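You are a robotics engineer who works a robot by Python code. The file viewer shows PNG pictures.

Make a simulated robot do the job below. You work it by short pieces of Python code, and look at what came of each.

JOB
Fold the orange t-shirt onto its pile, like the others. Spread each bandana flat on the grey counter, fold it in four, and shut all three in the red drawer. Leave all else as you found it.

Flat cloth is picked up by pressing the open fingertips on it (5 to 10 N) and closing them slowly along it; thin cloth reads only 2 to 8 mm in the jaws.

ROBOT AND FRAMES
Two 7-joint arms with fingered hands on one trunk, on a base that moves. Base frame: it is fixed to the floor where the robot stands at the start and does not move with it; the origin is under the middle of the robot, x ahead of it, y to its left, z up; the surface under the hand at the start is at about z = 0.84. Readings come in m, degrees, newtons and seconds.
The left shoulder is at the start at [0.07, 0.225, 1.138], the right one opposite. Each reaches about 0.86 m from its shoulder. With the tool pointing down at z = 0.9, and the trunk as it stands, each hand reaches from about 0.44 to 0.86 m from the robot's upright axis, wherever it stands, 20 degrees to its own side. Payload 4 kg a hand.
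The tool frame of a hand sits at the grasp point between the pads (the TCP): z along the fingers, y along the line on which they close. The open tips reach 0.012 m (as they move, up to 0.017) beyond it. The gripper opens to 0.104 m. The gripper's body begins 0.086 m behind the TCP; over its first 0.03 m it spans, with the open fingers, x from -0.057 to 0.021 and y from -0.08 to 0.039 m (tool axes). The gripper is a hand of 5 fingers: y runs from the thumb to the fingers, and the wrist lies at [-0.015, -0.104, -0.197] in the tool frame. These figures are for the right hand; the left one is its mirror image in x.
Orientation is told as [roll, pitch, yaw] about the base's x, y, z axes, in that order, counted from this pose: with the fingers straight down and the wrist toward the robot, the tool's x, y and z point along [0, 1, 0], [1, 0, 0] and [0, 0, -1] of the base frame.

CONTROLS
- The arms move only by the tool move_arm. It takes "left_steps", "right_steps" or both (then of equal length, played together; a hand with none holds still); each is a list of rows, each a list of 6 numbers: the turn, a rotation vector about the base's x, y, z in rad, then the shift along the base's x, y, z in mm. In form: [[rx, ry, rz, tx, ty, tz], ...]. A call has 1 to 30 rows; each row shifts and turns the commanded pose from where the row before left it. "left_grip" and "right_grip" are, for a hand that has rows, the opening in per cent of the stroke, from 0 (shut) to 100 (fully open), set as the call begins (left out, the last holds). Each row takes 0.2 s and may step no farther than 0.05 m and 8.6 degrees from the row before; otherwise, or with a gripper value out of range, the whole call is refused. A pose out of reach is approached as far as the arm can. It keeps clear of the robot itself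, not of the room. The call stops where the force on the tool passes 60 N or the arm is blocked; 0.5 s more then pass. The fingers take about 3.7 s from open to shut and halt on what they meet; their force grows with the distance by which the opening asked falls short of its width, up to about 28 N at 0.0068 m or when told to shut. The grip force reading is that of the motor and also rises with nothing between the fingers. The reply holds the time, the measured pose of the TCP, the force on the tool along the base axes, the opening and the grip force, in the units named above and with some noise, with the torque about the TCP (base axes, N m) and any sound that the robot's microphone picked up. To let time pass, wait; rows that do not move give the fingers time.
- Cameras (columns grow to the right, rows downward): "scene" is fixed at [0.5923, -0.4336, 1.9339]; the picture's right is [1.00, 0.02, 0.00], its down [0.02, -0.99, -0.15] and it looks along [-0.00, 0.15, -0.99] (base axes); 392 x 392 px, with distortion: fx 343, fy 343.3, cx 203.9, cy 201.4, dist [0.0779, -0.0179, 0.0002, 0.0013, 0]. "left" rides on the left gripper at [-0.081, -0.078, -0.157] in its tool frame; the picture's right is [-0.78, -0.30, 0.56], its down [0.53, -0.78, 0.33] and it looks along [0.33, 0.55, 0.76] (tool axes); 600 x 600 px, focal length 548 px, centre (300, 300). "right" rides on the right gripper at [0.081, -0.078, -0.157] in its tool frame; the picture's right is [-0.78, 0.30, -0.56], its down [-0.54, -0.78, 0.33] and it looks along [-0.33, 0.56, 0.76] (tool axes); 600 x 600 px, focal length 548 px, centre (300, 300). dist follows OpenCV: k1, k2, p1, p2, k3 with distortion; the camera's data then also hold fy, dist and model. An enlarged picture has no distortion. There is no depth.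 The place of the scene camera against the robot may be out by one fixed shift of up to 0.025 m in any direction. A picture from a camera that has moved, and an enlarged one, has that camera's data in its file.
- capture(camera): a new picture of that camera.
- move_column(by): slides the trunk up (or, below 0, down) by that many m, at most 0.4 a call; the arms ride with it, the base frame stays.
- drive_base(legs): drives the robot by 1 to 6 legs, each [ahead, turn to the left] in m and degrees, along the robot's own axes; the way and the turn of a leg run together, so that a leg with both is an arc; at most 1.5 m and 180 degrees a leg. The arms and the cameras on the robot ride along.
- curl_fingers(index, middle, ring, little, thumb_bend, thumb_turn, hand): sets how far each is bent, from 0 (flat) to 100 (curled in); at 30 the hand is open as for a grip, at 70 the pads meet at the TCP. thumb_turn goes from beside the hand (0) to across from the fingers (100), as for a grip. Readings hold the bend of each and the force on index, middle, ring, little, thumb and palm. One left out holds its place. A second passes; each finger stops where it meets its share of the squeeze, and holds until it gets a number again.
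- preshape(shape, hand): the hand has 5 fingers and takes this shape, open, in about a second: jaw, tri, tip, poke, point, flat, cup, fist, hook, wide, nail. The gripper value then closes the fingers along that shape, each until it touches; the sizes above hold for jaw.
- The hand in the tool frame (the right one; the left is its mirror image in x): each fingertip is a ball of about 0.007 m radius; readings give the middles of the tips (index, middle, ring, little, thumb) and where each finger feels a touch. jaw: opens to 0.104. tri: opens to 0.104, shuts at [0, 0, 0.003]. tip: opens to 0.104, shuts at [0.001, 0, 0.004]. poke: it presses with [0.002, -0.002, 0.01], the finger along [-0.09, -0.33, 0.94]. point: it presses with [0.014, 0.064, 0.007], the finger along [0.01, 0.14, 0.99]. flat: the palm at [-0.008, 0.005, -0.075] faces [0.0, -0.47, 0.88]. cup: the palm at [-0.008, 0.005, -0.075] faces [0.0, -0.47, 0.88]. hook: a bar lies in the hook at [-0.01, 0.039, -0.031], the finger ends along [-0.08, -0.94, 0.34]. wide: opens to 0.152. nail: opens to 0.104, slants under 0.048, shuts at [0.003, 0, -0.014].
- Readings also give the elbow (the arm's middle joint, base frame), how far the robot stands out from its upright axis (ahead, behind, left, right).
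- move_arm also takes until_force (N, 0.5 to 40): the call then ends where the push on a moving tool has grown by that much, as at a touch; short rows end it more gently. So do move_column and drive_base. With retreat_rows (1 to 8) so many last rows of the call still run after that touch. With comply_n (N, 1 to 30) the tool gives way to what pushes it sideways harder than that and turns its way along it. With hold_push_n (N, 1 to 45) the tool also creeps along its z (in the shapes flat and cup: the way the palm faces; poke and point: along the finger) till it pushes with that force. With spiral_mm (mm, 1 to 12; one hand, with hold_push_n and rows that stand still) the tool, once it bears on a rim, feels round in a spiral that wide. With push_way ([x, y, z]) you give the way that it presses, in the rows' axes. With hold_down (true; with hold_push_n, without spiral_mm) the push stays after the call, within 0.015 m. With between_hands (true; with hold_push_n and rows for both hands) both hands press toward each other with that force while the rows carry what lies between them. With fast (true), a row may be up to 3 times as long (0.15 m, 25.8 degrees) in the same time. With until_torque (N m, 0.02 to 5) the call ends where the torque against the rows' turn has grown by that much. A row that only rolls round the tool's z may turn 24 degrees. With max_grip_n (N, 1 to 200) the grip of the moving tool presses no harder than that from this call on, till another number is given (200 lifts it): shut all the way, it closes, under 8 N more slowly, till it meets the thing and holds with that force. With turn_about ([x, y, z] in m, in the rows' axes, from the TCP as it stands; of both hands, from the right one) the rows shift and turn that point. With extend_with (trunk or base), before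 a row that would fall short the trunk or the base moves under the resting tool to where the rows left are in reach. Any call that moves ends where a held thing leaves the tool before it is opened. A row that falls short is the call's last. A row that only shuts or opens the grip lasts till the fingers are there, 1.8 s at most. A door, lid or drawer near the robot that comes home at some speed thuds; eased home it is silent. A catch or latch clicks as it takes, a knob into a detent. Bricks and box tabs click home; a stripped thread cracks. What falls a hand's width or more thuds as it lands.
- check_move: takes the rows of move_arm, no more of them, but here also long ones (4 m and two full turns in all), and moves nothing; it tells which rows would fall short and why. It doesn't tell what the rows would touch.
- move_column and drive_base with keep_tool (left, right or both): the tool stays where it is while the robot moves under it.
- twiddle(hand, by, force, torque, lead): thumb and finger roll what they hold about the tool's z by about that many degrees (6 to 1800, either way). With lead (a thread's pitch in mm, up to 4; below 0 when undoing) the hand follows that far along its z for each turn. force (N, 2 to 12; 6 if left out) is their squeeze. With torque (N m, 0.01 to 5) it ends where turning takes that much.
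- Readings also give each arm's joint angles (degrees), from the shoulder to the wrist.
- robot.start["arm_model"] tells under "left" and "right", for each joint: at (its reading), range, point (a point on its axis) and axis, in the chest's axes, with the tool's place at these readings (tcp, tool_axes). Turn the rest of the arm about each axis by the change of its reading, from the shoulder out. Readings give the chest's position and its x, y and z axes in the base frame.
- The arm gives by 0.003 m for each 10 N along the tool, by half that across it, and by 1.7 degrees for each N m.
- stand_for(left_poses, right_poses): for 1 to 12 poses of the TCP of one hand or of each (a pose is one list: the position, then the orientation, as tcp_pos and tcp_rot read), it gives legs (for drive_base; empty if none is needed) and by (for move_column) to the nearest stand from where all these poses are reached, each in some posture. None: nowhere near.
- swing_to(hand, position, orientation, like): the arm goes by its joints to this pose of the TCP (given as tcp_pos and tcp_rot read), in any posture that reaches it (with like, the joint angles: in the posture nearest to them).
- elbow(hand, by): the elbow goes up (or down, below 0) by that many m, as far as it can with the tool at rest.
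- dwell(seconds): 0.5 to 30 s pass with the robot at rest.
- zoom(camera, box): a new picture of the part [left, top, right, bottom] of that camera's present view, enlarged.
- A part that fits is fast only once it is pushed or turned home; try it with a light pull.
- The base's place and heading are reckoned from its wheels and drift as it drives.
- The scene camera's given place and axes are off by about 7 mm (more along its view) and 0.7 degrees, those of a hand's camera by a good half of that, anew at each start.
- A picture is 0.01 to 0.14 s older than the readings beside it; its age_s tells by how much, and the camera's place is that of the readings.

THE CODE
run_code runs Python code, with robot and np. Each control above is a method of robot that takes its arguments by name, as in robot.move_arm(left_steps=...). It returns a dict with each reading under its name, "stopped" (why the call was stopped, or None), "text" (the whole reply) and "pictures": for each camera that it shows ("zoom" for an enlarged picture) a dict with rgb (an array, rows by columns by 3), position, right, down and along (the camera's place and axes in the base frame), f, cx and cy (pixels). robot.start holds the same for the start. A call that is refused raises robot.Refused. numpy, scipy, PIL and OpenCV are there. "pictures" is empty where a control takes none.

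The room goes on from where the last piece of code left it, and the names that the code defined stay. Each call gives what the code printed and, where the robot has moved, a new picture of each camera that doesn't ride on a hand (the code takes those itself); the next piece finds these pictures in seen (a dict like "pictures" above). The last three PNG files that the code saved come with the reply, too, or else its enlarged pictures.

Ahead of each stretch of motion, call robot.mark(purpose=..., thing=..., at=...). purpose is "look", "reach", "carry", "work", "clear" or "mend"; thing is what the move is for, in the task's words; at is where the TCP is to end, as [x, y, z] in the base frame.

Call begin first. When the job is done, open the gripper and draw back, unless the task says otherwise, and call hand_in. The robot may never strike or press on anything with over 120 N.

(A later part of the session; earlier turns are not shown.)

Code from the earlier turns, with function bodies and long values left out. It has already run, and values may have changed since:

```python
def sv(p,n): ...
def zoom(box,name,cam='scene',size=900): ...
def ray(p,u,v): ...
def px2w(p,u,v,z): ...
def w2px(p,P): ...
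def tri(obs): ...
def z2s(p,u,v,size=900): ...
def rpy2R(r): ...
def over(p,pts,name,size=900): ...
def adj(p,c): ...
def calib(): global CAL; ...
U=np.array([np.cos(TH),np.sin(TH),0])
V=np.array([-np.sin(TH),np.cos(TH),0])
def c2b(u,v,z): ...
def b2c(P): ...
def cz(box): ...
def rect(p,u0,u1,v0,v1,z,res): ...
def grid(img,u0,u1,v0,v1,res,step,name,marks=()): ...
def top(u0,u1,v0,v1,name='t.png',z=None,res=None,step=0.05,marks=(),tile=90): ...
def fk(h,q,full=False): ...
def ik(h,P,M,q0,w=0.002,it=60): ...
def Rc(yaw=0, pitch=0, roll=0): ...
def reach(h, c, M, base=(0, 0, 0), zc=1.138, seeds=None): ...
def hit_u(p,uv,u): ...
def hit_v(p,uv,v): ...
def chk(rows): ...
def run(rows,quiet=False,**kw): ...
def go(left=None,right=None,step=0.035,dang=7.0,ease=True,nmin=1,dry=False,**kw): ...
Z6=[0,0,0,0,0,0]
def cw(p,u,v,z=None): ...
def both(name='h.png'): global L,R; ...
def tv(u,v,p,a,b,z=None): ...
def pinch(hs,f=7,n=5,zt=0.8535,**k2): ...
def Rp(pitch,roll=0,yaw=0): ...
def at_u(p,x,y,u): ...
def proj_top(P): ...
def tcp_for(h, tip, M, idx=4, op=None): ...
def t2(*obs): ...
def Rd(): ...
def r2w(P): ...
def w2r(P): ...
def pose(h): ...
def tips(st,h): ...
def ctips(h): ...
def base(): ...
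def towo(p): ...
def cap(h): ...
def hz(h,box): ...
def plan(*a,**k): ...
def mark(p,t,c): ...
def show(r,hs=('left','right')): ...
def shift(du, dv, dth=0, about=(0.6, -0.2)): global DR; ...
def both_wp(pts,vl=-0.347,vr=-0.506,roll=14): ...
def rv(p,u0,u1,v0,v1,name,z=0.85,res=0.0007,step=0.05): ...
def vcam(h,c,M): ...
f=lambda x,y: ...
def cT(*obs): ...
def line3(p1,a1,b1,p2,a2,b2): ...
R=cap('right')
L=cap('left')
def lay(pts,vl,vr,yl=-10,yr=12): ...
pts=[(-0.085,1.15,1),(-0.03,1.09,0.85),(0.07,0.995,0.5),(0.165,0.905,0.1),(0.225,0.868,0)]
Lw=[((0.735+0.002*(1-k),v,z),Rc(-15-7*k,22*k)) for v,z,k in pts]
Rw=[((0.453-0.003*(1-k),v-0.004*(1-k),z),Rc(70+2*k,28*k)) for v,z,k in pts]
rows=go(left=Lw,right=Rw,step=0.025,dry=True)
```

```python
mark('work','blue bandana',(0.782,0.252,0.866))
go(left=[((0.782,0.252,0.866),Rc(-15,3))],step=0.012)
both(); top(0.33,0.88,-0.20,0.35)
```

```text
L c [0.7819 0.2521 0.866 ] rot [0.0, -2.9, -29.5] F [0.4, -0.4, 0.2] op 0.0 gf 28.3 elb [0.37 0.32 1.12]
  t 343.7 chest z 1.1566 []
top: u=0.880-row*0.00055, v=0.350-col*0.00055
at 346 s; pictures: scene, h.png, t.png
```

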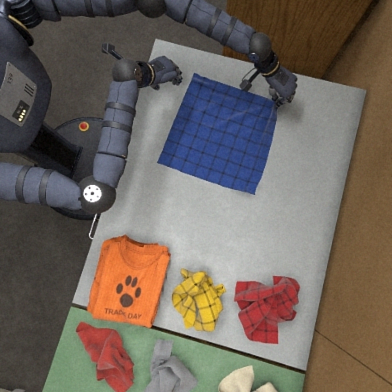

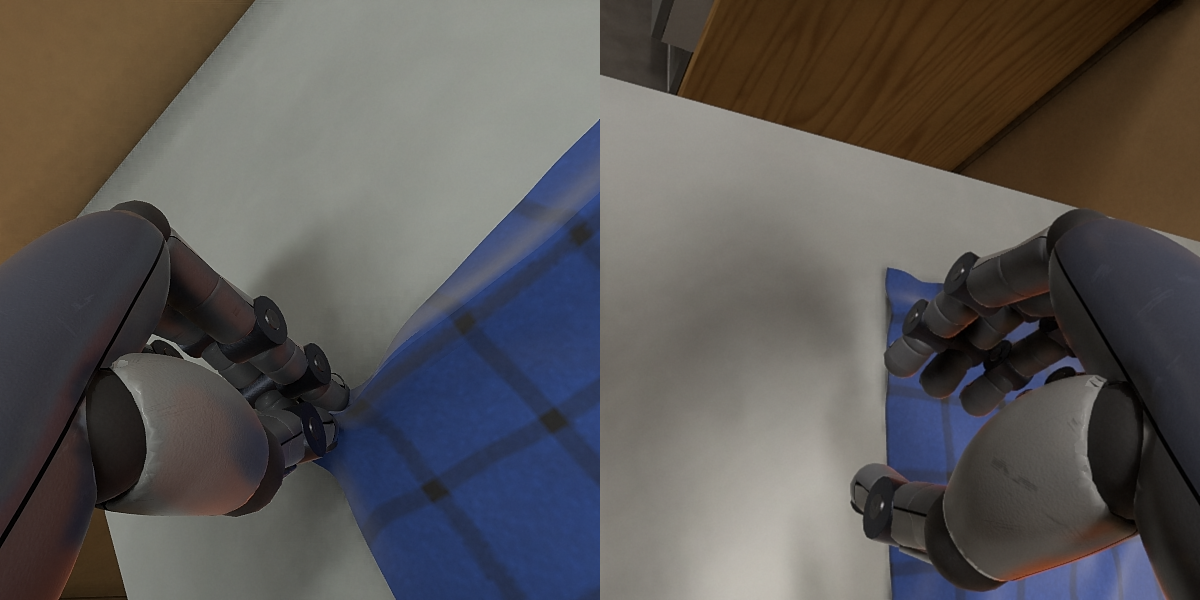

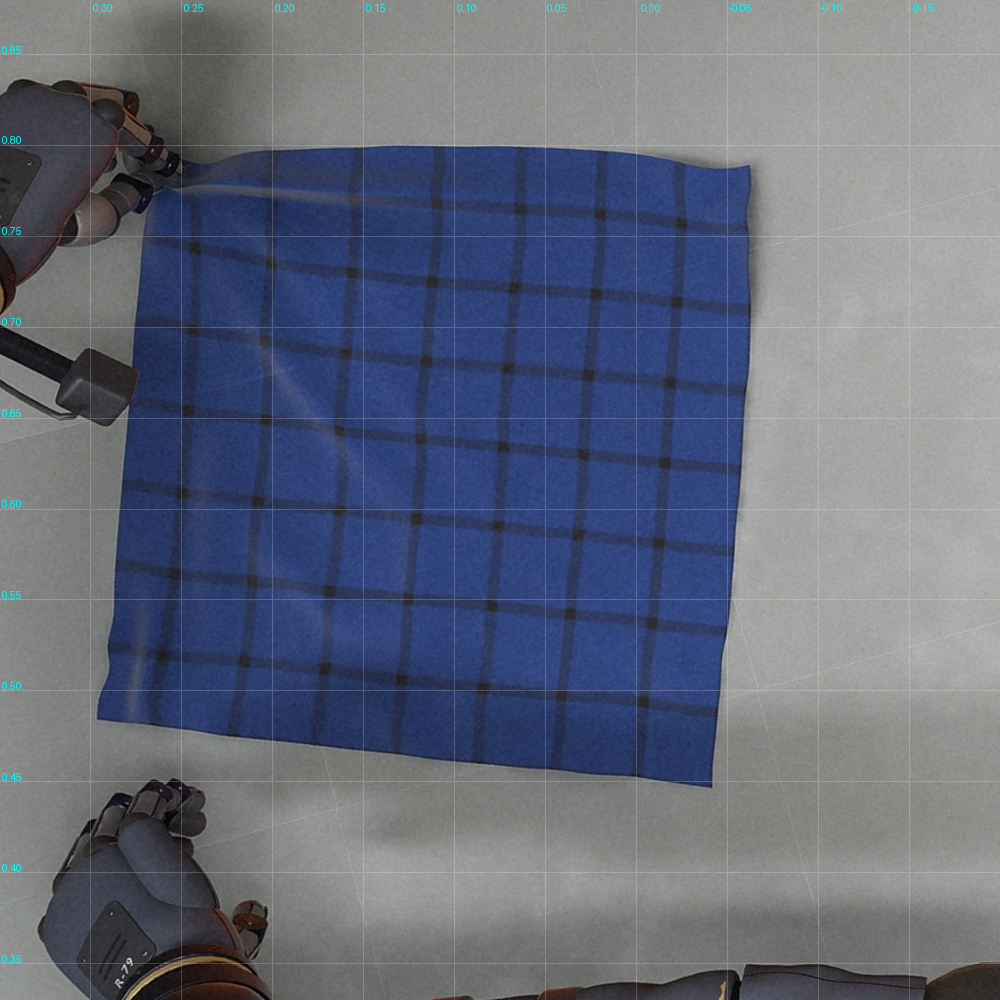

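```python
mark('clear','blue bandana',(0.78,0.25,0.92))
show(robot.move_arm(left_steps=[Z6]*3,left_grip=30),['left'])
go(left=[((0.785,0.255,0.89),Rc(-15,3)),((0.775,0.262,0.925),Rc(-15,3))],step=0.025)
robot.dwell(seconds=0.5)
both(); top(0.38,0.88,-0.13,0.37)
```

```text
L c [0.7818 0.252  0.8657] rot [0.0, -2.9, -29.5] F [0.4, -0.5, 0.3] op 0.0326 gf 0.1 elb [0.37 0.32 1.12]
  t 347.4 chest z 1.1566 []
L c [0.7749 0.2616 0.9253] rot [0.1, -2.9, -29.5] F [1.2, 1.6, -0.7] op 0.0324 gf 0.0 elb [0.36 0.35 1.16]
  t 348.8 chest z 1.1552 []
top: u=0.880-row*0.00050, v=0.370-col*0.00050
at 349 s; pictures: scene, h.png, t.png
```

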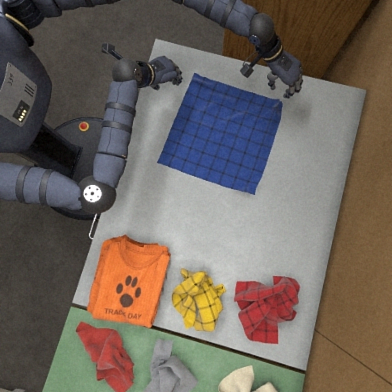

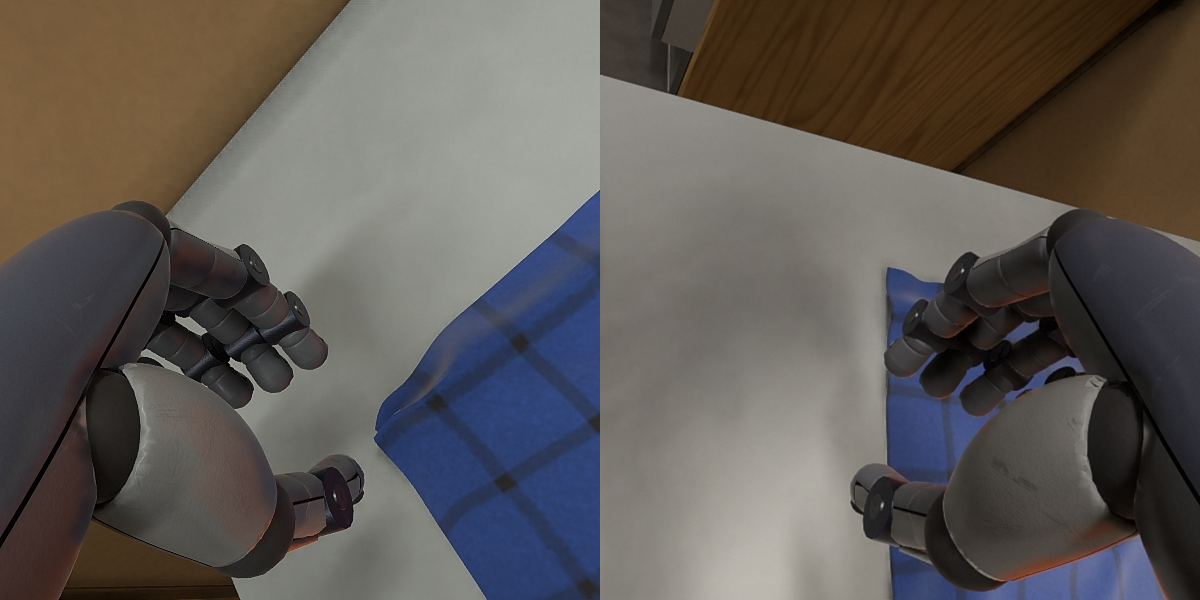

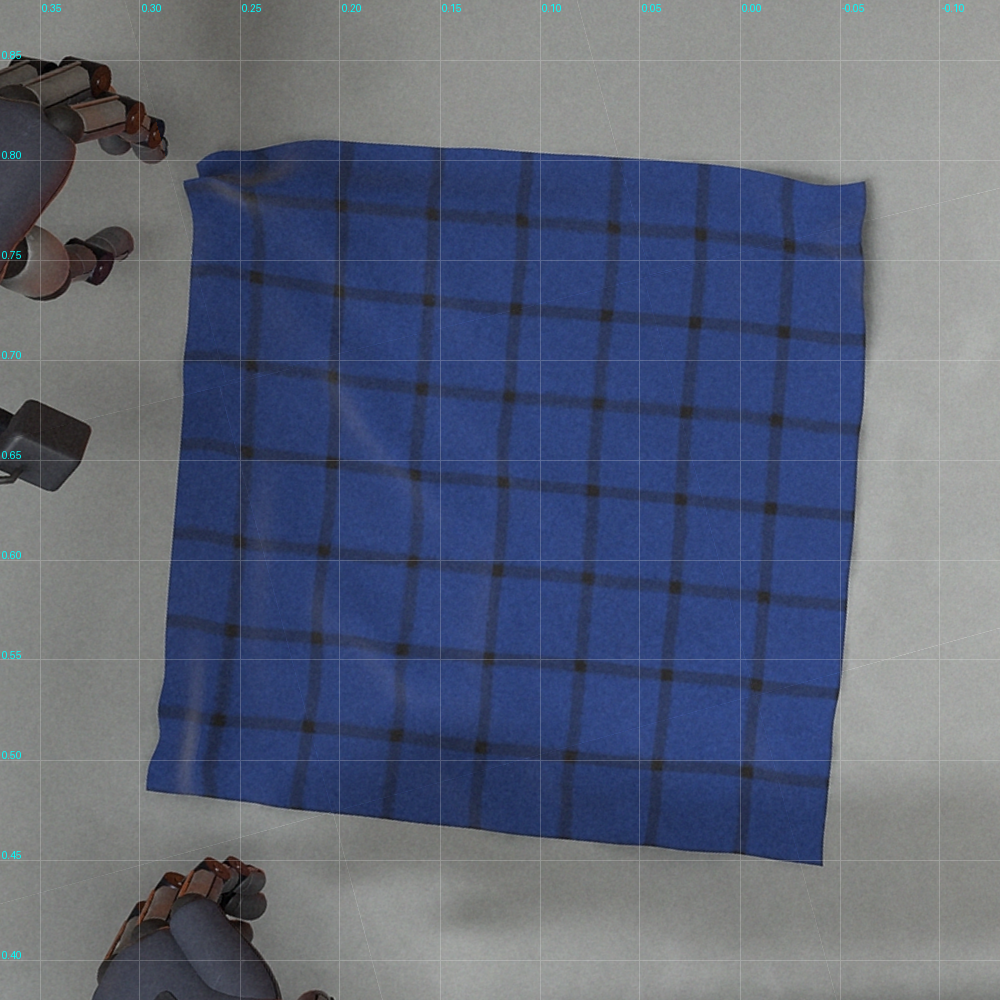

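```python
Lw=[((0.777,0.26,0.915),Rc(-15,2)),((0.779,0.257,0.895),Rc(-15,1)),((0.779,0.257,0.864),Rc(-15,0))]
Rw=[((0.60,0.05,0.94),Rc(35,0)),((0.745,-0.04,0.90),Rc(16,0)),((0.761,-0.046,0.864),Rc(15,0))]
rows=go(left=Lw,right=Rw,dry=True)
```

```text
15 rows every row is in reach
left fingertips at the last pose, as now bent (base frame): [[0.846, 0.037, 0.86], [0.854, 0.053, 0.86], [0.862, 0.066, 0.863], [0.871, 0.078, 0.877], [0.808, 0.066, 0.861]]
right fingertips at the last pose, as now bent (base frame): [[0.758, -0.229, 0.86], [0.76, -0.246, 0.86], [0.76, -0.263, 0.864], [0.762, -0.277, 0.876], [0.713, -0.236, 0.861]]
at 349 s; pictures: scene
```

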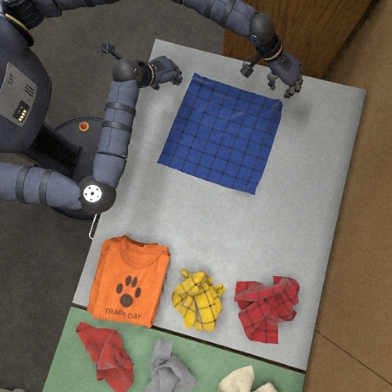

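```python
mark('reach','blue bandana',(0.761,-0.046,0.853))
run(rows); both(); print(ctips('left'),ctips('right'))
```

```text
L c [0.7793 0.2579 0.8639] rot [0.1, -0.1, -29.0] F [0.1, 0.8, -1.0] op 0.0324 gf 0.0 elb [0.38 0.31 1.12]
R c [ 0.7605 -0.0455  0.8634] rot [0.3, 0.0, 0.6] F [-1.0, 0.9, -0.5] op 0.0317 gf 0.1 elb [ 0.38 -0.2   1.1 ]
  t 352.6 chest z 1.1568 []
[[0.7999 0.2465 0.8599]
 [0.8029 0.2627 0.8598]
 [0.8081 0.279  0.8631]
 [0.8143 0.2919 0.8761]
 [0.757  0.2644 0.861 ]] [[ 0.7814 -0.0338  0.8603]
 [ 0.7847 -0.0506  0.8593]
 [ 0.79   -0.0658  0.8632]
 [ 0.7954 -0.0801  0.8755]
 [ 0.7371 -0.0513  0.8604]]
at 353 s; pictures: scene, h.png
```

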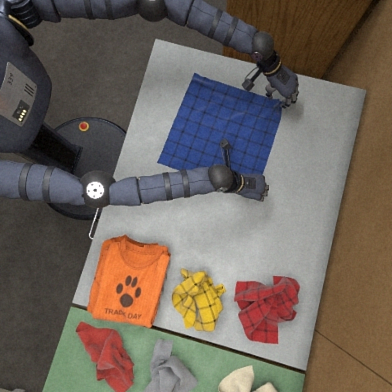

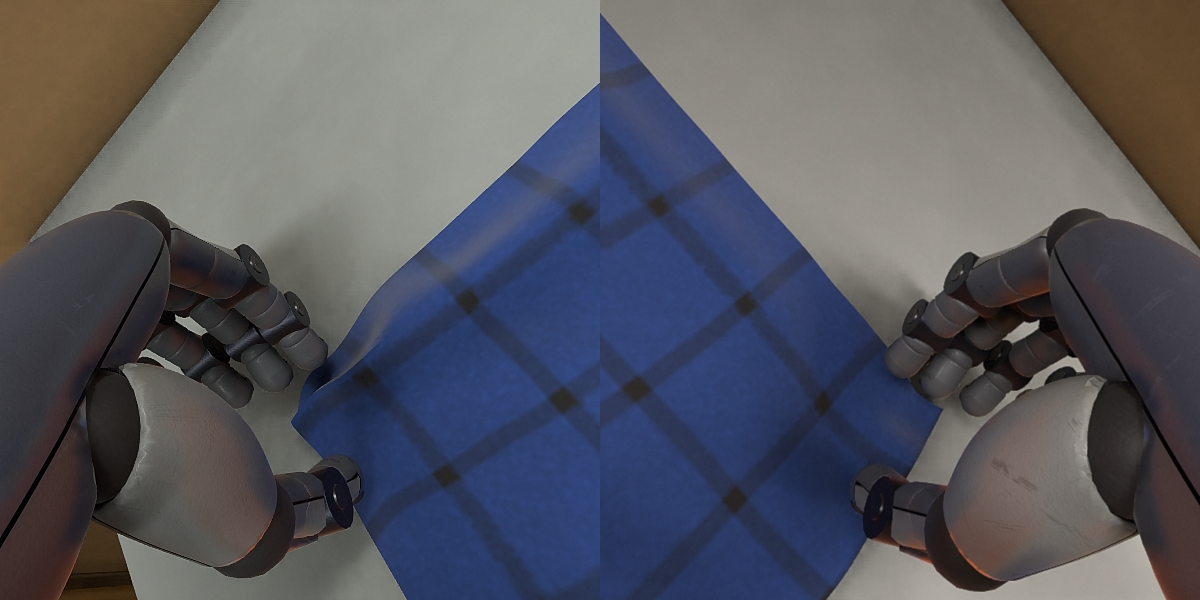

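```python
for x,y in[(293,423),(300,398),(335,345),(383,283),(355,510),(400,590)]: print('L',cw(L,x,y))
for x,y in[(342,408),(283,345),(205,253),(308,472),(262,540)]: print('R',cw(R,x,y))
```

```text
L [0.7932 0.2746 0.843 ]
L [0.799  0.2664 0.843 ]
L [0.8047 0.2417 0.843 ]
L [0.8088 0.2111 0.843 ]
L [0.7512 0.2723 0.843 ]
L [0.7231 0.274  0.843 ]
R [ 0.7888 -0.0656  0.843 ]
R [ 0.7896 -0.0297  0.843 ]
R [0.7936 0.0176 0.843 ]
R [ 0.7575 -0.0671  0.843 ]
R [ 0.7274 -0.0652  0.843 ]
at 353 s; pictures: none, as the robot has not moved
```

```python
def pinch2(off,f=7,n=5,zt=0.8525,**k2):
    # off: {hand:(du,dv)} small trim on the way down
    kw={}
    for h,(du,dv) in off.items():
        z=zt[h] if isinstance(zt,dict) else zt
        dz=min(0,z-pose(h)[0][2])*1000 if pose(h)[0][2]<z+0.0145 else 0
        d=Rd().T@c2b(du,dv,0)*1000
        kw[h+'_steps']=[[0,0,0,float(d[0]),float(d[1]),dz*0.4],[0,0,0,0,0,dz*0.6]]+[Z6]*2
    hs=list(off)
    show(robot.move_arm(**kw,hold_push_n=f,push_way=[0,0,-1]),hs)
    kw={h+'_steps':[Z6]*n for h in hs}; kw.update({h+'_grip':0 for h in hs})
    show(robot.move_arm(**kw,hold_push_n=f,push_way=[0,0,-1],**k2),hs)
print(c2b(0.01,0,0))
pinch2({'left':(-0.004,-0.003),'right':(0,-0.003)})
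a=np.radians(-5); eu=np.array([np.cos(a),np.sin(a)]); ev=np.array([-np.sin(a),np.cos(a)])
gl=pose('left')[0][:2].copy(); gr=pose('right')[0][:2].copy()
mark('work','blue bandana',(0.47,-0.022,0.872))
def fw(g,d,z,yaw,p): return ((*(g-d*eu),z),Rc(yaw,p))
go(left=[fw(gl,0.035,0.90,-15,4)],right=[fw(gr,0.035,0.90,15,4)],step=0.02)
both(); top(0.38,0.88,-0.13,0.37)
```

```text
[ 0.00967268 -0.00253758  0.        ]
L c [0.7739 0.254  0.8525] rot [0.1, -0.3, -28.9] F [0.8, 0.7, 9.2] op 0.031 gf 0.0 elb [0.37 0.31 1.11]
R c [ 0.7595 -0.049   0.8523] rot [0.2, -0.4, 0.6] F [-0.1, -1.3, 7.5] op 0.0307 gf 0.1 elb [ 0.37 -0.19  1.09]
  t 353.9 chest z 1.1569 ['right_touch: [-, -, -, -, [0.0032, -0.025, 0.0124]]']
L c [0.7744 0.2546 0.8533] rot [0.2, -0.5, -28.8] F [0.5, 1.4, 7.3] op 0.0 gf 28.0 elb [0.37 0.31 1.11]
R c [ 0.7601 -0.0487  0.8527] rot [0.2, -0.3, 0.6] F [0.4, 0.2, 7.7] op 0.0 gf 28.1 elb [ 0.37 -0.19  1.09]
  t 356.9 chest z 1.1568 []
L c [0.7396 0.257  0.8939] rot [-0.1, -3.3, -29.9] F [1.3, -0.4, -0.5] op 0.0 gf 28.3 elb [0.34 0.38 1.15]
R c [ 0.7255 -0.0465  0.8938] rot [-0.2, -3.9, 0.6] F [-1.7, -1.5, -1.2] op 0.0 gf 28.6 elb [ 0.38 -0.29  1.1 ]
  t 358.3 chest z 1.1568 []
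top: u=0.880-row*0.00050, v=0.370-col*0.00050
at 359 s; pictures: scene, h.png, t.png
```

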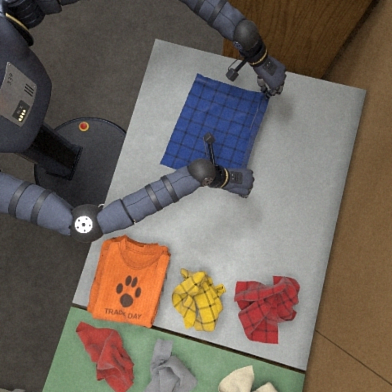

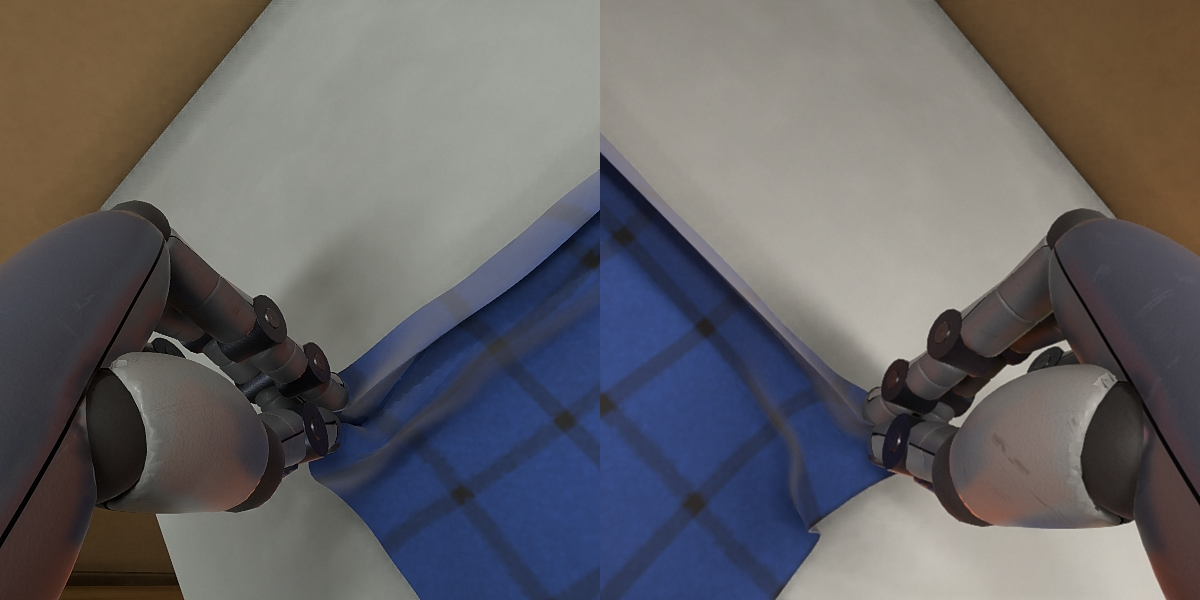

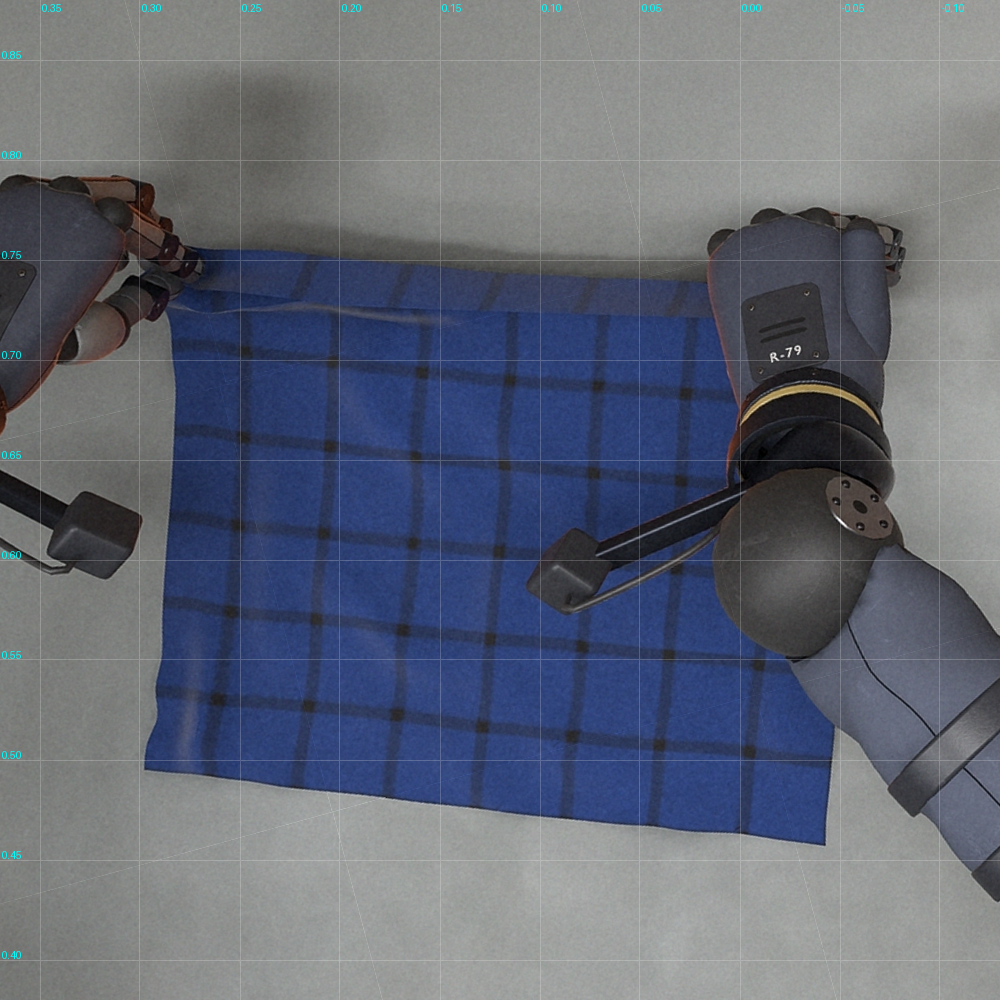

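```python
sl=pose('left')[0][:2].copy(); sr=pose('right')[0][:2].copy()
tl=np.array([0.508,0.278]); tr=np.array([0.474,-0.0255])
P=[(0.3,0.945,14),(0.62,0.94,25),(0.87,0.912,33),(1.0,0.885,36)]
Lw=[((*(sl+(tl-sl)*k),z),Rc(-15,p)) for k,z,p in P]; Rw=[((*(sr+(tr-sr)*k),z),Rc(15-3*k,p)) for k,z,p in P]
rows=go(left=Lw,right=Rw,step=0.022,dry=True)
```

```text
15 rows every row is in reach
left fingertips at the last pose, as now bent (base frame): [[0.574, 0.132, 0.884], [0.582, 0.147, 0.885], [0.586, 0.164, 0.885], [0.588, 0.181, 0.896], [0.57, 0.143, 0.88]]
right fingertips at the last pose, as now bent (base frame): [[0.467, -0.138, 0.882], [0.467, -0.155, 0.882], [0.463, -0.173, 0.884], [0.456, -0.187, 0.897], [0.461, -0.144, 0.878]]
at 359 s; pictures: scene
```

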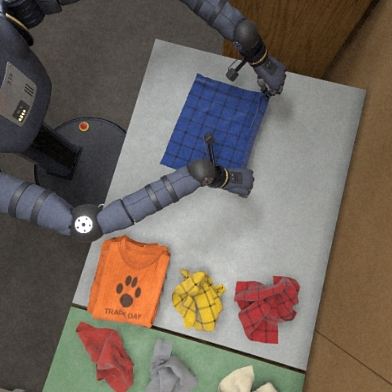

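```python
run(rows); both(); top(0.35,0.75,-0.10,0.36)
```

```text
L c [0.508  0.2774 0.8859] rot [-0.5, -36.0, -29.0] F [0.6, 0.6, -0.8] op 0.0 gf 28.3 elb [0.11 0.53 1.13]
R c [ 0.4738 -0.0248  0.8852] rot [0.0, -35.7, -2.2] F [-1.4, -1.2, -0.6] op 0.0 gf 28.3 elb [ 0.32 -0.39  1.01]
  t 362.1 chest z 1.1567 []
top: u=0.750-row*0.00046, v=0.360-col*0.00046
at 362 s; pictures: scene, h.png, t.png
```

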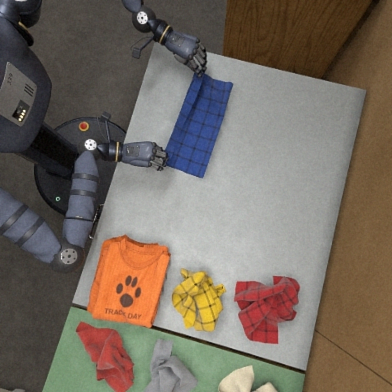

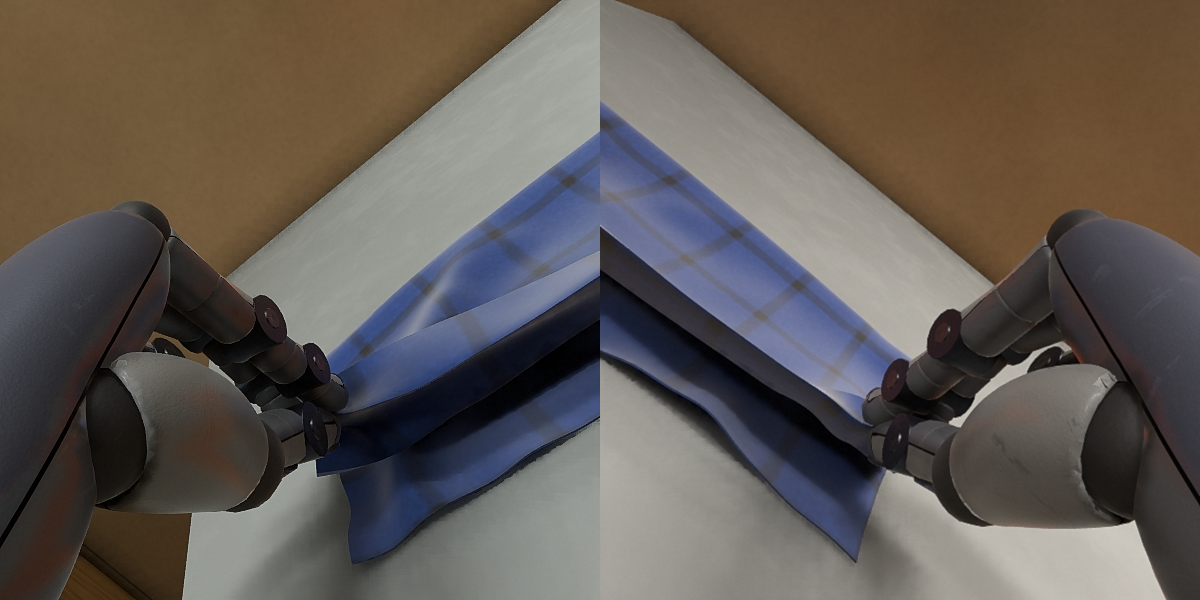

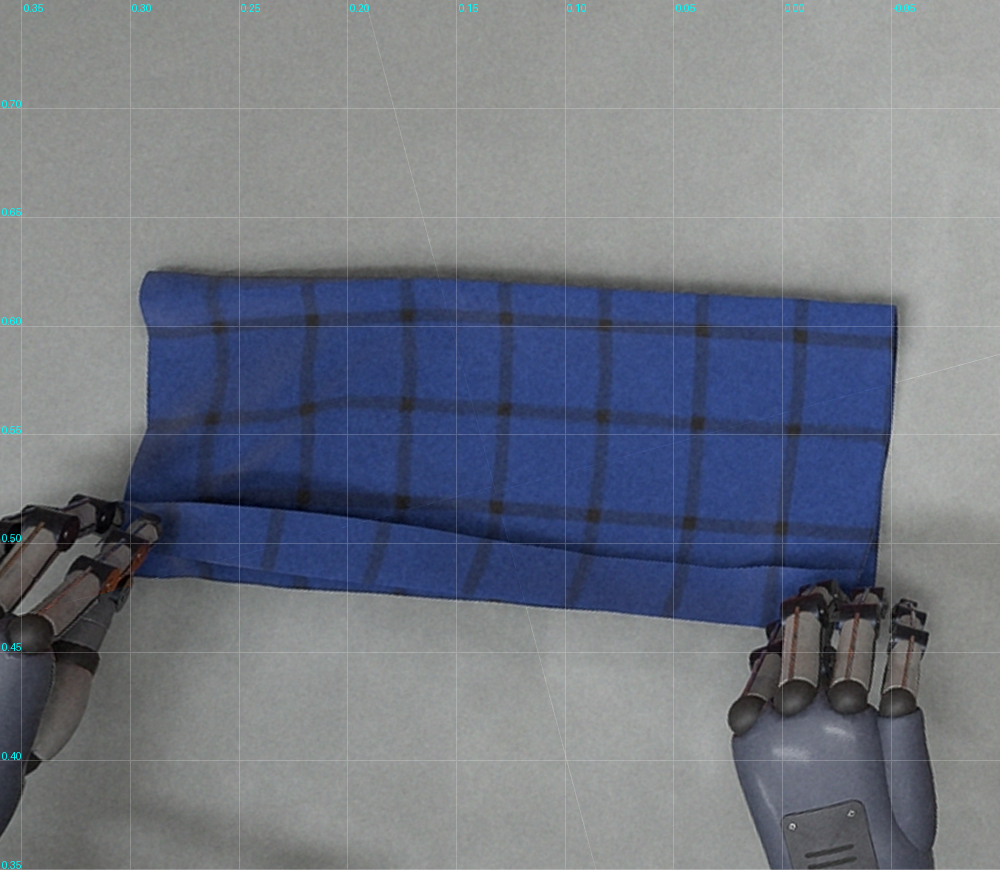

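```python
a=np.radians(-6); eu=np.array([np.cos(a),np.sin(a)])
def W(d,z,p): return ((*(tl+d*eu),z),Rc(-15,p)),((*(tr+d*eu),z),Rc(12,p))
def G(pts,**kw):
    w=[W(*p) for p in pts]; return go(left=[x[0] for x in w],right=[x[1] for x in w],**kw)
G([(0.028,0.868,28)],step=0.015)
mark('clear','blue bandana',(0.43,-0.02,0.91))
G([(0.012,0.866,12)],step=0.004,ease=False,left_grip=28,right_grip=28)
both('h.png')
G([(-0.02,0.864,2),(-0.05,0.864,0),(-0.07,0.90,5)],step=0.014)
both('h2.png'); top(0.35,0.75,-0.10,0.36)
```

```text
Traceback (most recent call last):
  File "code9", line 73, in go
    rows=plan(w,step,dang,ease,nmin)
  File "code58", line 19, in plan
    out=_plan(*a,**k); M=Rd().T
  File "code9", line 44, in plan
    rows=[list((Rs[i+1]*Rs[i].inv()).as_rotvec())+list(c2b(*(P[i+1]-P[i]))*1000) for i in range(N)]
                                                       ~~~^^^^^^^^^^^^^^^^
  File "code7", line 4, in c2b
    def c2b(u,v,z): return U*u+V*v+W*z
                                   ~^~
TypeError: unsupported operand type(s) for *: 'function' and 'float'
at 362 s; pictures: none, as the robot has not moved
```

```python
W=np.array([0,0,1.0])
import types,dis
g=globals(); used=set()
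def names(co):
    s={i.argval for i in dis.get_instructions(co) if i.opname=='LOAD_GLOBAL'}
    for c in co.co_consts:
        if isinstance(c,types.CodeType): s|=names(c)
    return s
for k,f in list(g.items()):
    if isinstance(f,types.FunctionType) and f.__code__.co_filename.startswith('code') and k not in('G','fw','names'):
        used|=names(f.__code__)
print(sorted(n for n in used if n in g))
print(U,V,W, c2b(1,1,1))
```

```text
['AM', 'CAL', 'CAMT', 'DR', 'Image', 'ImageDraw', 'L', 'OBS', 'PchipInterpolator', 'QS', 'R', 'R0', 'Rc', 'Rd', 'Rot', 'Rp', 'S0', 'ST', 'THd', 'TP', 'U', 'V', 'W', 'Z', 'Z6', 'ZS', 'ZT', '_plan', 'adj', 'b2c', 'c2b', 'cap', 'chk', 'cv2', 'cz', 'fk', 'grid', 'hit_u', 'ik', 'least_squares', 'np', 'plan', 'pose', 'px2w', 'r2w', 'ray', 'rect', 'robot', 'rpy2R', 'run', 'show', 'tips', 'towo', 'tri', 'w2px', 'w2r']
[ 0.96726775 -0.25375794  0.        ] [0.25375794 0.96726775 0.        ] [0. 0. 1.] [1.2210257  0.71350981 1.        ]
at 362 s; pictures: none, as the robot has not moved
```

```python
def wp2(d,z,p): return ((*(tl+d*eu),z),Rc(-15,p)),((*(tr+d*eu),z),Rc(12,p))
def G(pts,**kw):
    w=[wp2(*p) for p in pts]; return go(left=[x[0] for x in w],right=[x[1] for x in w],**kw)
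G([(0.028,0.868,28)],step=0.015)
mark('clear','blue bandana',(0.405,-0.018,0.90))
G([(0.012,0.866,12)],step=0.004,ease=False,left_grip=28,right_grip=28)
both('h.png')
G([(-0.02,0.864,2),(-0.05,0.864,0),(-0.07,0.90,5)],step=0.014)
both('h2.png'); top(0.35,0.75,-0.10,0.36)
```

```text
L c [0.5363 0.2757 0.8672] rot [0.3, -28.2, -29.5] F [1.3, 0.6, -1.7] op 0.0 gf 28.4 elb [0.14 0.52 1.12]
R c [ 0.5027 -0.0285  0.8675] rot [-0.2, -28.1, -2.1] F [1.0, -0.8, 0.1] op 0.0 gf 27.9 elb [ 0.32 -0.39  1.02]
  t 363.8 chest z 1.1567 []
L c [0.5196 0.277  0.8662] rot [0.1, -11.7, -29.2] F [2.2, 0.2, -1.4] op 0.0319 gf 0.1 elb [0.16 0.51 1.14]
R c [ 0.4853 -0.0269  0.8659] rot [0.2, -12.2, -2.6] F [-1.3, 0.3, -0.7] op 0.03 gf 0.0 elb [ 0.34 -0.38  1.04]
  t 365.3 chest z 1.1563 []
L c [0.4383 0.2853 0.9   ] rot [-0.2, -5.0, -29.3] F [1.4, 0.5, -1.2] op 0.0319 gf 0.1 elb [0.09 0.53 1.15]
R c [ 0.4041 -0.0179  0.9002] rot [-0.1, -4.7, -2.2] F [0.8, -0.8, 0.4] op 0.0298 gf 0.1 elb [ 0.35 -0.36  1.05]
  t 367.8 chest z 1.1572 []
top: u=0.750-row*0.00046, v=0.360-col*0.00046
at 368 s; pictures: scene, h.png, h2.png, t.png
```

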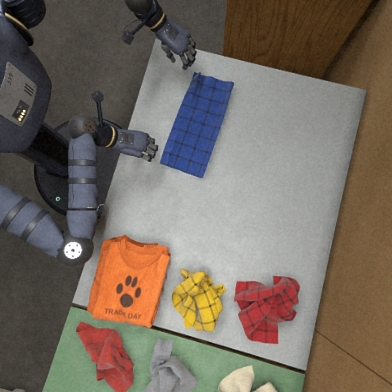

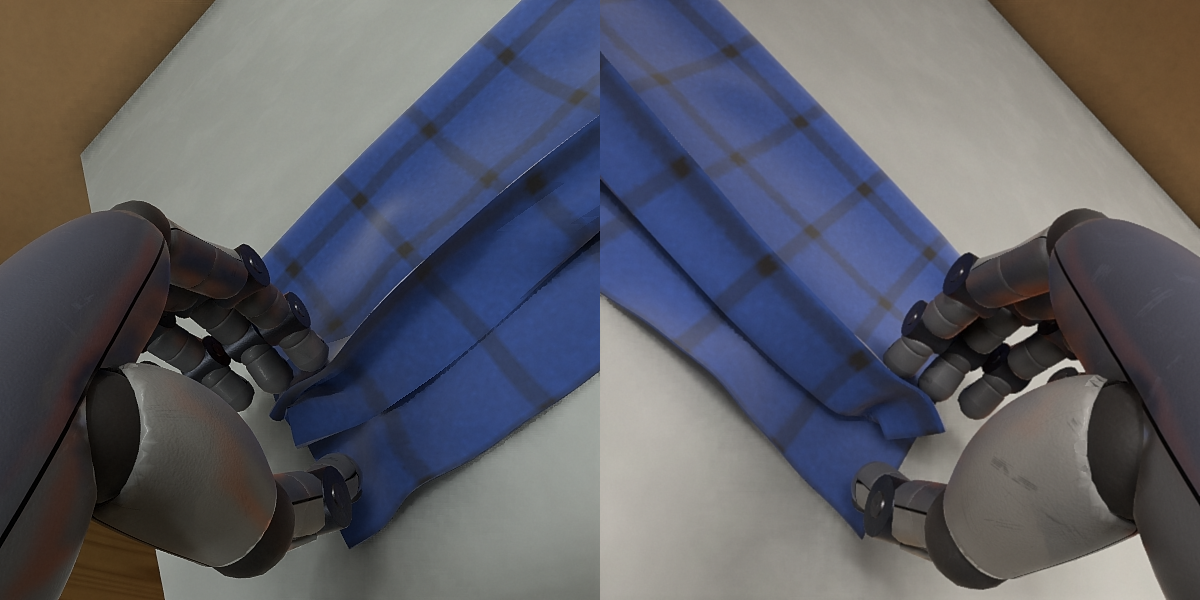

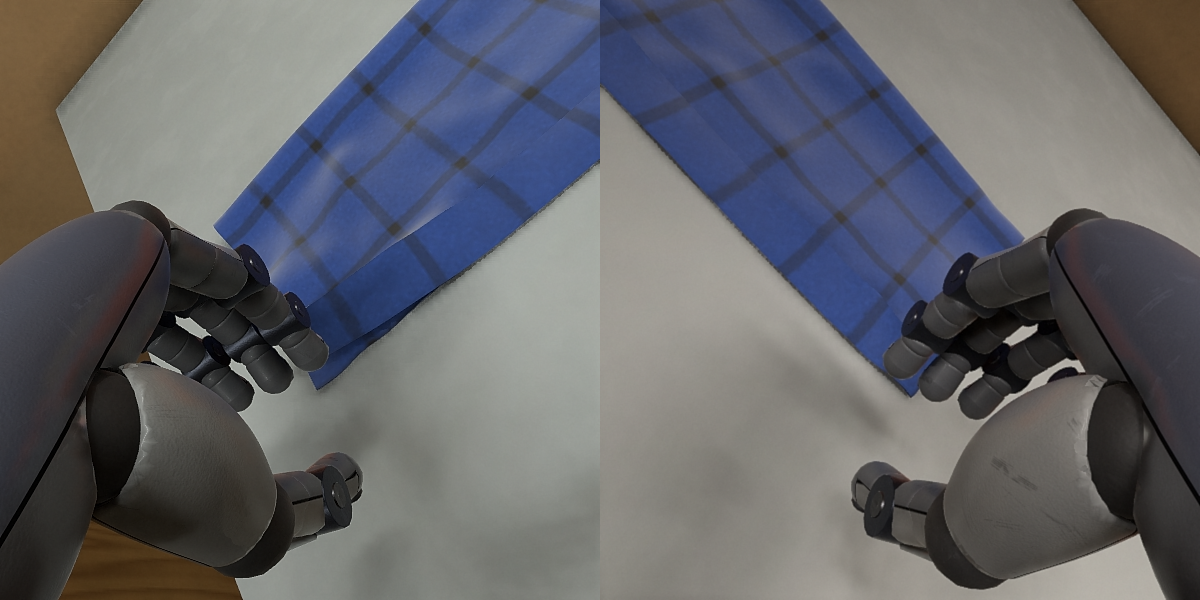

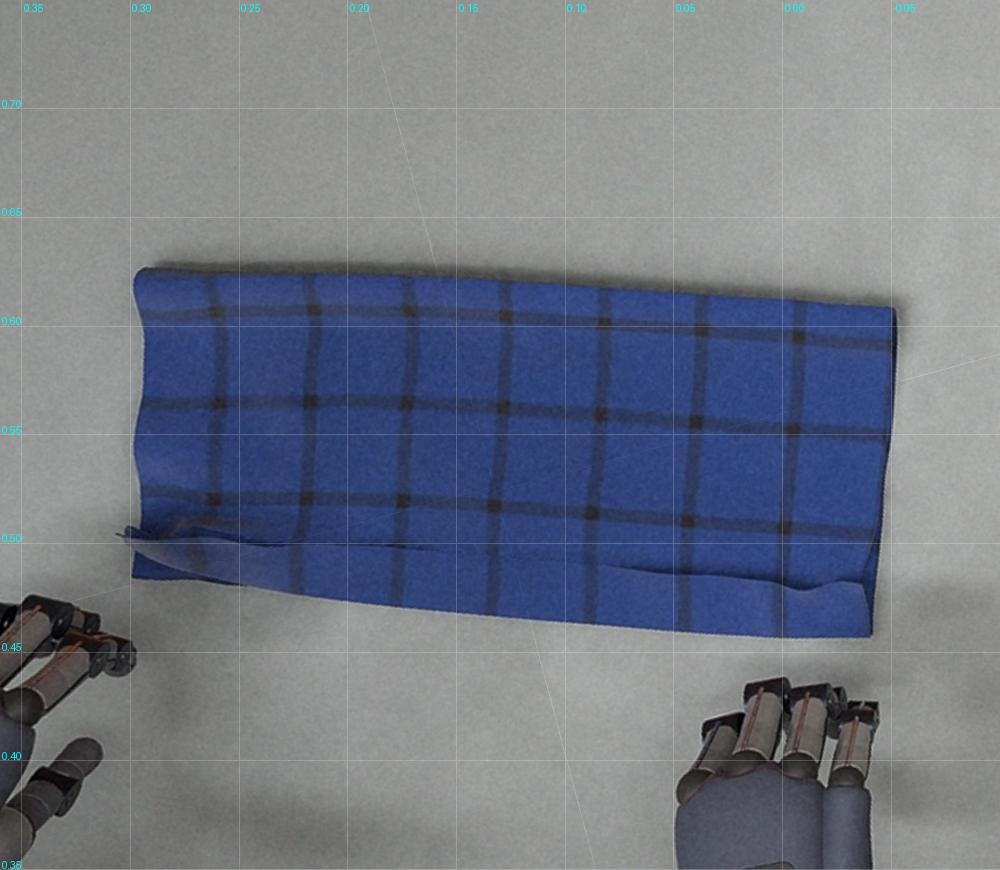

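```python
for yl,yr in[(-85,80),(-80,75),(-70,70),(-90,85)]:
    Lw=[((0.53,0.12,0.93),Rc((yl-15)/2,3)),((0.586,-0.02,0.90),Rc(yl,0)),((0.586,-0.0265,0.866),Rc(yl,0)),((0.595,0.12,0.95),Rc(yl,10)),((0.608,0.255,0.875),Rc(yl,15))]
    Rw=[((0.435,-0.03,0.91),Rc((yr+12)/2,2)),((0.472,-0.02,0.90),Rc(yr,0)),((0.477,-0.018,0.866),Rc(yr,0)),((0.487,0.125,0.95),Rc(yr,-5)),((0.502,0.26,0.875),Rc(yr,-10))]
    print(yl,yr); go(left=Lw,right=Rw,dry=True)
```

```text
-85 80
23 rows right hand would fall short: row 22, 23 (row 22: the arm would meet the robot's body; short by 0.027 m and 1.0 degrees; no clear posture reaches the last pose from here; it does with the tool turned by [14.0, -6.0, 0.0] degrees about the base axes; with extend_with the robot looks for a place from which the rows are in reach)
left fingertips at the last pose, as now bent (base frame): [[0.654, 0.073, 0.877], [0.67, 0.07, 0.877], [0.686, 0.069, 0.881], [0.701, 0.067, 0.893], [0.667, 0.115, 0.867]]
right fingertips at the last pose, as now bent (base frame): [[0.565, 0.146, 0.868], [0.58, 0.139, 0.868], [0.595, 0.133, 0.871], [0.611, 0.131, 0.883], [0.552, 0.104, 0.876]]
-80 75
23 rows right hand would fall short: row 22, 23 (row 22: the arm would meet the robot's body; short by 0.024 m and 1.0 degrees; no clear posture reaches the last pose from here; it does with the tool turned by [13.0, -7.0, 0.0] degrees about the base axes; with extend_with the robot looks for a place from which the rows are in reach)
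left fingertips at the last pose, as now bent (base frame): [[0.655, 0.072, 0.877], [0.672, 0.071, 0.877], [0.688, 0.071, 0.881], [0.704, 0.071, 0.893], [0.665, 0.115, 0.867]]
right fingertips at the last pose, as now bent (base frame): [[0.567, 0.146, 0.868], [0.581, 0.137, 0.868], [0.596, 0.13, 0.871], [0.612, 0.126, 0.883], [0.55, 0.104, 0.876]]
-70 70
23 rows right hand would fall short: row 22, 23 (row 22: the arm would meet the robot's body; short by 0.021 m and 1.0 degrees; no clear posture reaches the last pose from here; it does with the tool turned by [12.0, -8.0, 0.0] degrees about the base axes; with extend_with the robot looks for a place from which the rows are in reach)
left fingertips at the last pose, as now bent (base frame): [[0.659, 0.071, 0.877], [0.676, 0.073, 0.877], [0.692, 0.076, 0.881], [0.707, 0.078, 0.893], [0.661, 0.115, 0.866]]
right fingertips at the last pose, as now bent (base frame): [[0.568, 0.145, 0.868], [0.582, 0.136, 0.868], [0.596, 0.127, 0.871], [0.611, 0.122, 0.883], [0.548, 0.106, 0.876]]
-90 85
24 rows right hand would fall short: row 23, 24 (row 23: the arm would meet the robot's body; short by 0.03 m and 1.0 degrees; no clear posture reaches the last pose from here; it does with the tool turned by [7.0, -13.0, 2.0] degrees about the base axes; with extend_with the robot looks for a place from which the rows are in reach)
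left fingertips at the last pose, as now bent (base frame): [[0.652, 0.074, 0.877], [0.668, 0.07, 0.877], [0.684, 0.067, 0.881], [0.699, 0.064, 0.893], [0.668, 0.115, 0.866]]
right fingertips at the last pose, as now bent (base frame): [[0.563, 0.146, 0.868], [0.579, 0.141, 0.868], [0.594, 0.136, 0.871], [0.61, 0.135, 0.883], [0.554, 0.103, 0.876]]
at 368 s; pictures: scene
```

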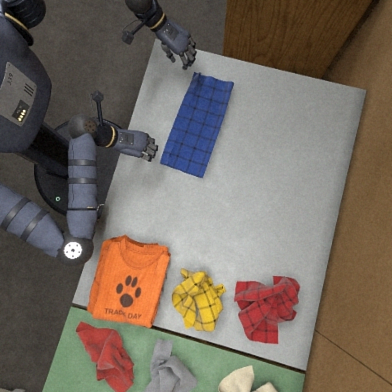

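```python
mark('reach','blue bandana',(0.477,-0.018,0.866))
show(robot.drive_base(legs=[[0,15]])); print(base())
for yl,yr in[(-85,80),(-80,75)]:
    Lw=[((0.50,0.19,0.93),Rc((yl)/2,3)),((0.586,-0.02,0.90),Rc(yl,0)),((0.586,-0.0265,0.866),Rc(yl,0)),((0.595,0.12,0.95),Rc(yl,10)),((0.608,0.255,0.875),Rc(yl,15)),((0.612,0.32,0.862),Rc(yl,0))]
    Rw=[((0.43,0.02,0.91),Rc((yr+27)/2,2)),((0.472,-0.02,0.90),Rc(yr,0)),((0.477,-0.018,0.866),Rc(yr,0)),((0.487,0.125,0.95),Rc(yr,-5)),((0.502,0.26,0.875),Rc(yr,-10)),((0.507,0.325,0.862),Rc(yr,0))]
    print(yl,yr); go(left=Lw,right=Rw,dry=True)
both()
```

```text
L c [0.3432 0.3901 0.8999] rot [-0.2, -5.0, -14.4] F [0.2, 0.0, 0.2] op 0.0319 gf 0.2 elb [-0.05  0.54  1.15]
R c [0.3891 0.0876 0.8999] rot [-0.1, -4.7, 12.8] F [0.1, 0.8, -1.1] op 0.0298 gf 0.1 elb [ 0.42 -0.26  1.05]
  t 369.2 chest z 1.1572 []
(-0.0113, -0.0262, 13.8)
-85 80
29 rows left hand would fall short: row 26, 27, 28 (row 26: the arm is stretched; short by 0.007 m and 0.0 degrees; no clear posture reaches the last pose from here; it does with the base 0.1 m ahead and 0.0 to the left; it does with the tool turned by [18.0, -24.0, 0.0] degrees about the base axes; with extend_with the robot looks for a place from which the rows are in reach)
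left fingertips at the last pose, as now bent (base frame): [[0.673, 0.136, 0.858], [0.69, 0.133, 0.858], [0.705, 0.131, 0.862], [0.72, 0.126, 0.874], [0.686, 0.179, 0.859]]
right fingertips at the last pose, as now bent (base frame): [[0.586, 0.21, 0.858], [0.601, 0.203, 0.858], [0.616, 0.196, 0.861], [0.631, 0.191, 0.874], [0.573, 0.166, 0.859]]
-80 75
29 rows left hand would fall short: row 28 (row 28: the arm is stretched; short by 0.006 m and 1.0 degrees; the last pose is in reach with the trunk moved by -0.05 m; with extend_with the robot looks for a place from which the rows are in reach)
left fingertips at the last pose, as now bent (base frame): [[0.675, 0.135, 0.858], [0.692, 0.134, 0.858], [0.708, 0.133, 0.862], [0.722, 0.13, 0.874], [0.684, 0.18, 0.859]]
right fingertips at the last pose, as now bent (base frame): [[0.588, 0.209, 0.858], [0.603, 0.201, 0.858], [0.617, 0.193, 0.861], [0.631, 0.187, 0.874], [0.571, 0.167, 0.859]]
at 369 s; pictures: scene, h.png
```

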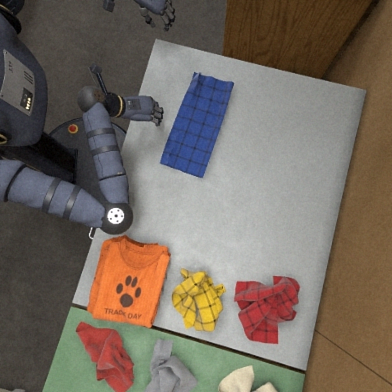

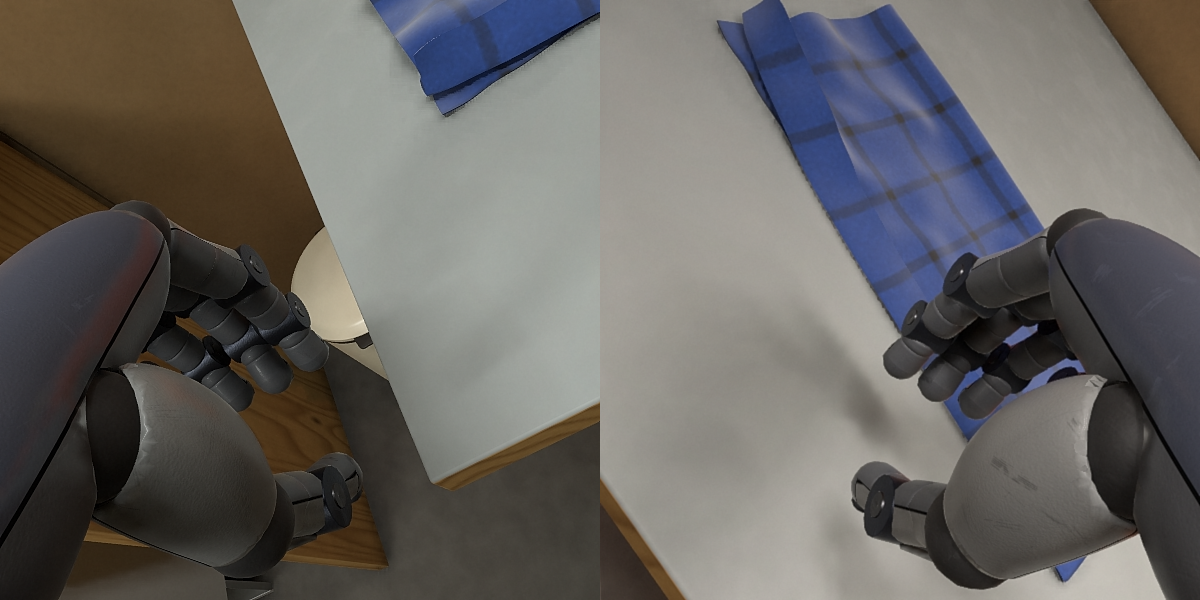

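```python
print(cw(L,444,115),cw(R,117,20),cw(L,434,483,0.84),cw(R,465,581), cw(R,290,4,0.85))
print(t2((L,444,115),(R,117,20)))
for yl,yr in[(-72,78),(-65,78)]:
    Lw=[((0.50,0.19,0.93),Rc((yl)/2,3)),((0.586,-0.02,0.90),Rc(yl,0)),((0.586,-0.0265,0.866),Rc(yl,0)),((0.595,0.12,0.95),Rc(yl,10)),((0.608,0.255,0.875),Rc(yl,10)),((0.612,0.32,0.862),Rc(yl,0))]
    Rw=[((0.43,0.02,0.91),Rc((yr+27)/2,2)),((0.472,-0.02,0.90),Rc(yr,0)),((0.477,-0.018,0.866),Rc(yr,0)),((0.487,0.125,0.95),Rc(yr,-5)),((0.502,0.26,0.875),Rc(yr,-10)),((0.507,0.325,0.862),Rc(yr,0))]
    print(yl,yr); go(left=Lw,right=Rw,dry=True)
top(0.40,0.70,-0.10,0.36)
```

```text
[0.4853 0.2949 0.843 ] [0.4862 0.2981 0.843 ] [0.3219 0.3787 0.84  ] [ 0.457  -0.0453  0.843 ] [0.6335 0.2945 0.85  ]
(array([0.4825, 0.2951, 0.8461]), array([0.0004, 0.0004]))
-72 78
29 rows every row is in reach
left fingertips at the last pose, as now bent (base frame): [[0.678, 0.135, 0.858], [0.695, 0.136, 0.858], [0.711, 0.137, 0.862], [0.726, 0.136, 0.874], [0.681, 0.18, 0.859]]
right fingertips at the last pose, as now bent (base frame): [[0.586, 0.21, 0.858], [0.602, 0.202, 0.858], [0.616, 0.195, 0.861], [0.631, 0.19, 0.874], [0.572, 0.167, 0.859]]
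-65 78
29 rows every row is in reach
left fingertips at the last pose, as now bent (base frame): [[0.681, 0.134, 0.858], [0.697, 0.137, 0.858], [0.713, 0.14, 0.862], [0.728, 0.141, 0.874], [0.678, 0.179, 0.859]]
right fingertips at the last pose, as now bent (base frame): [[0.586, 0.21, 0.858], [0.602, 0.202, 0.858], [0.616, 0.195, 0.861], [0.631, 0.19, 0.874], [0.572, 0.167, 0.859]]
top: u=0.700-row*0.00046, v=0.360-col*0.00046
at 369 s; pictures: scene, t.png
```

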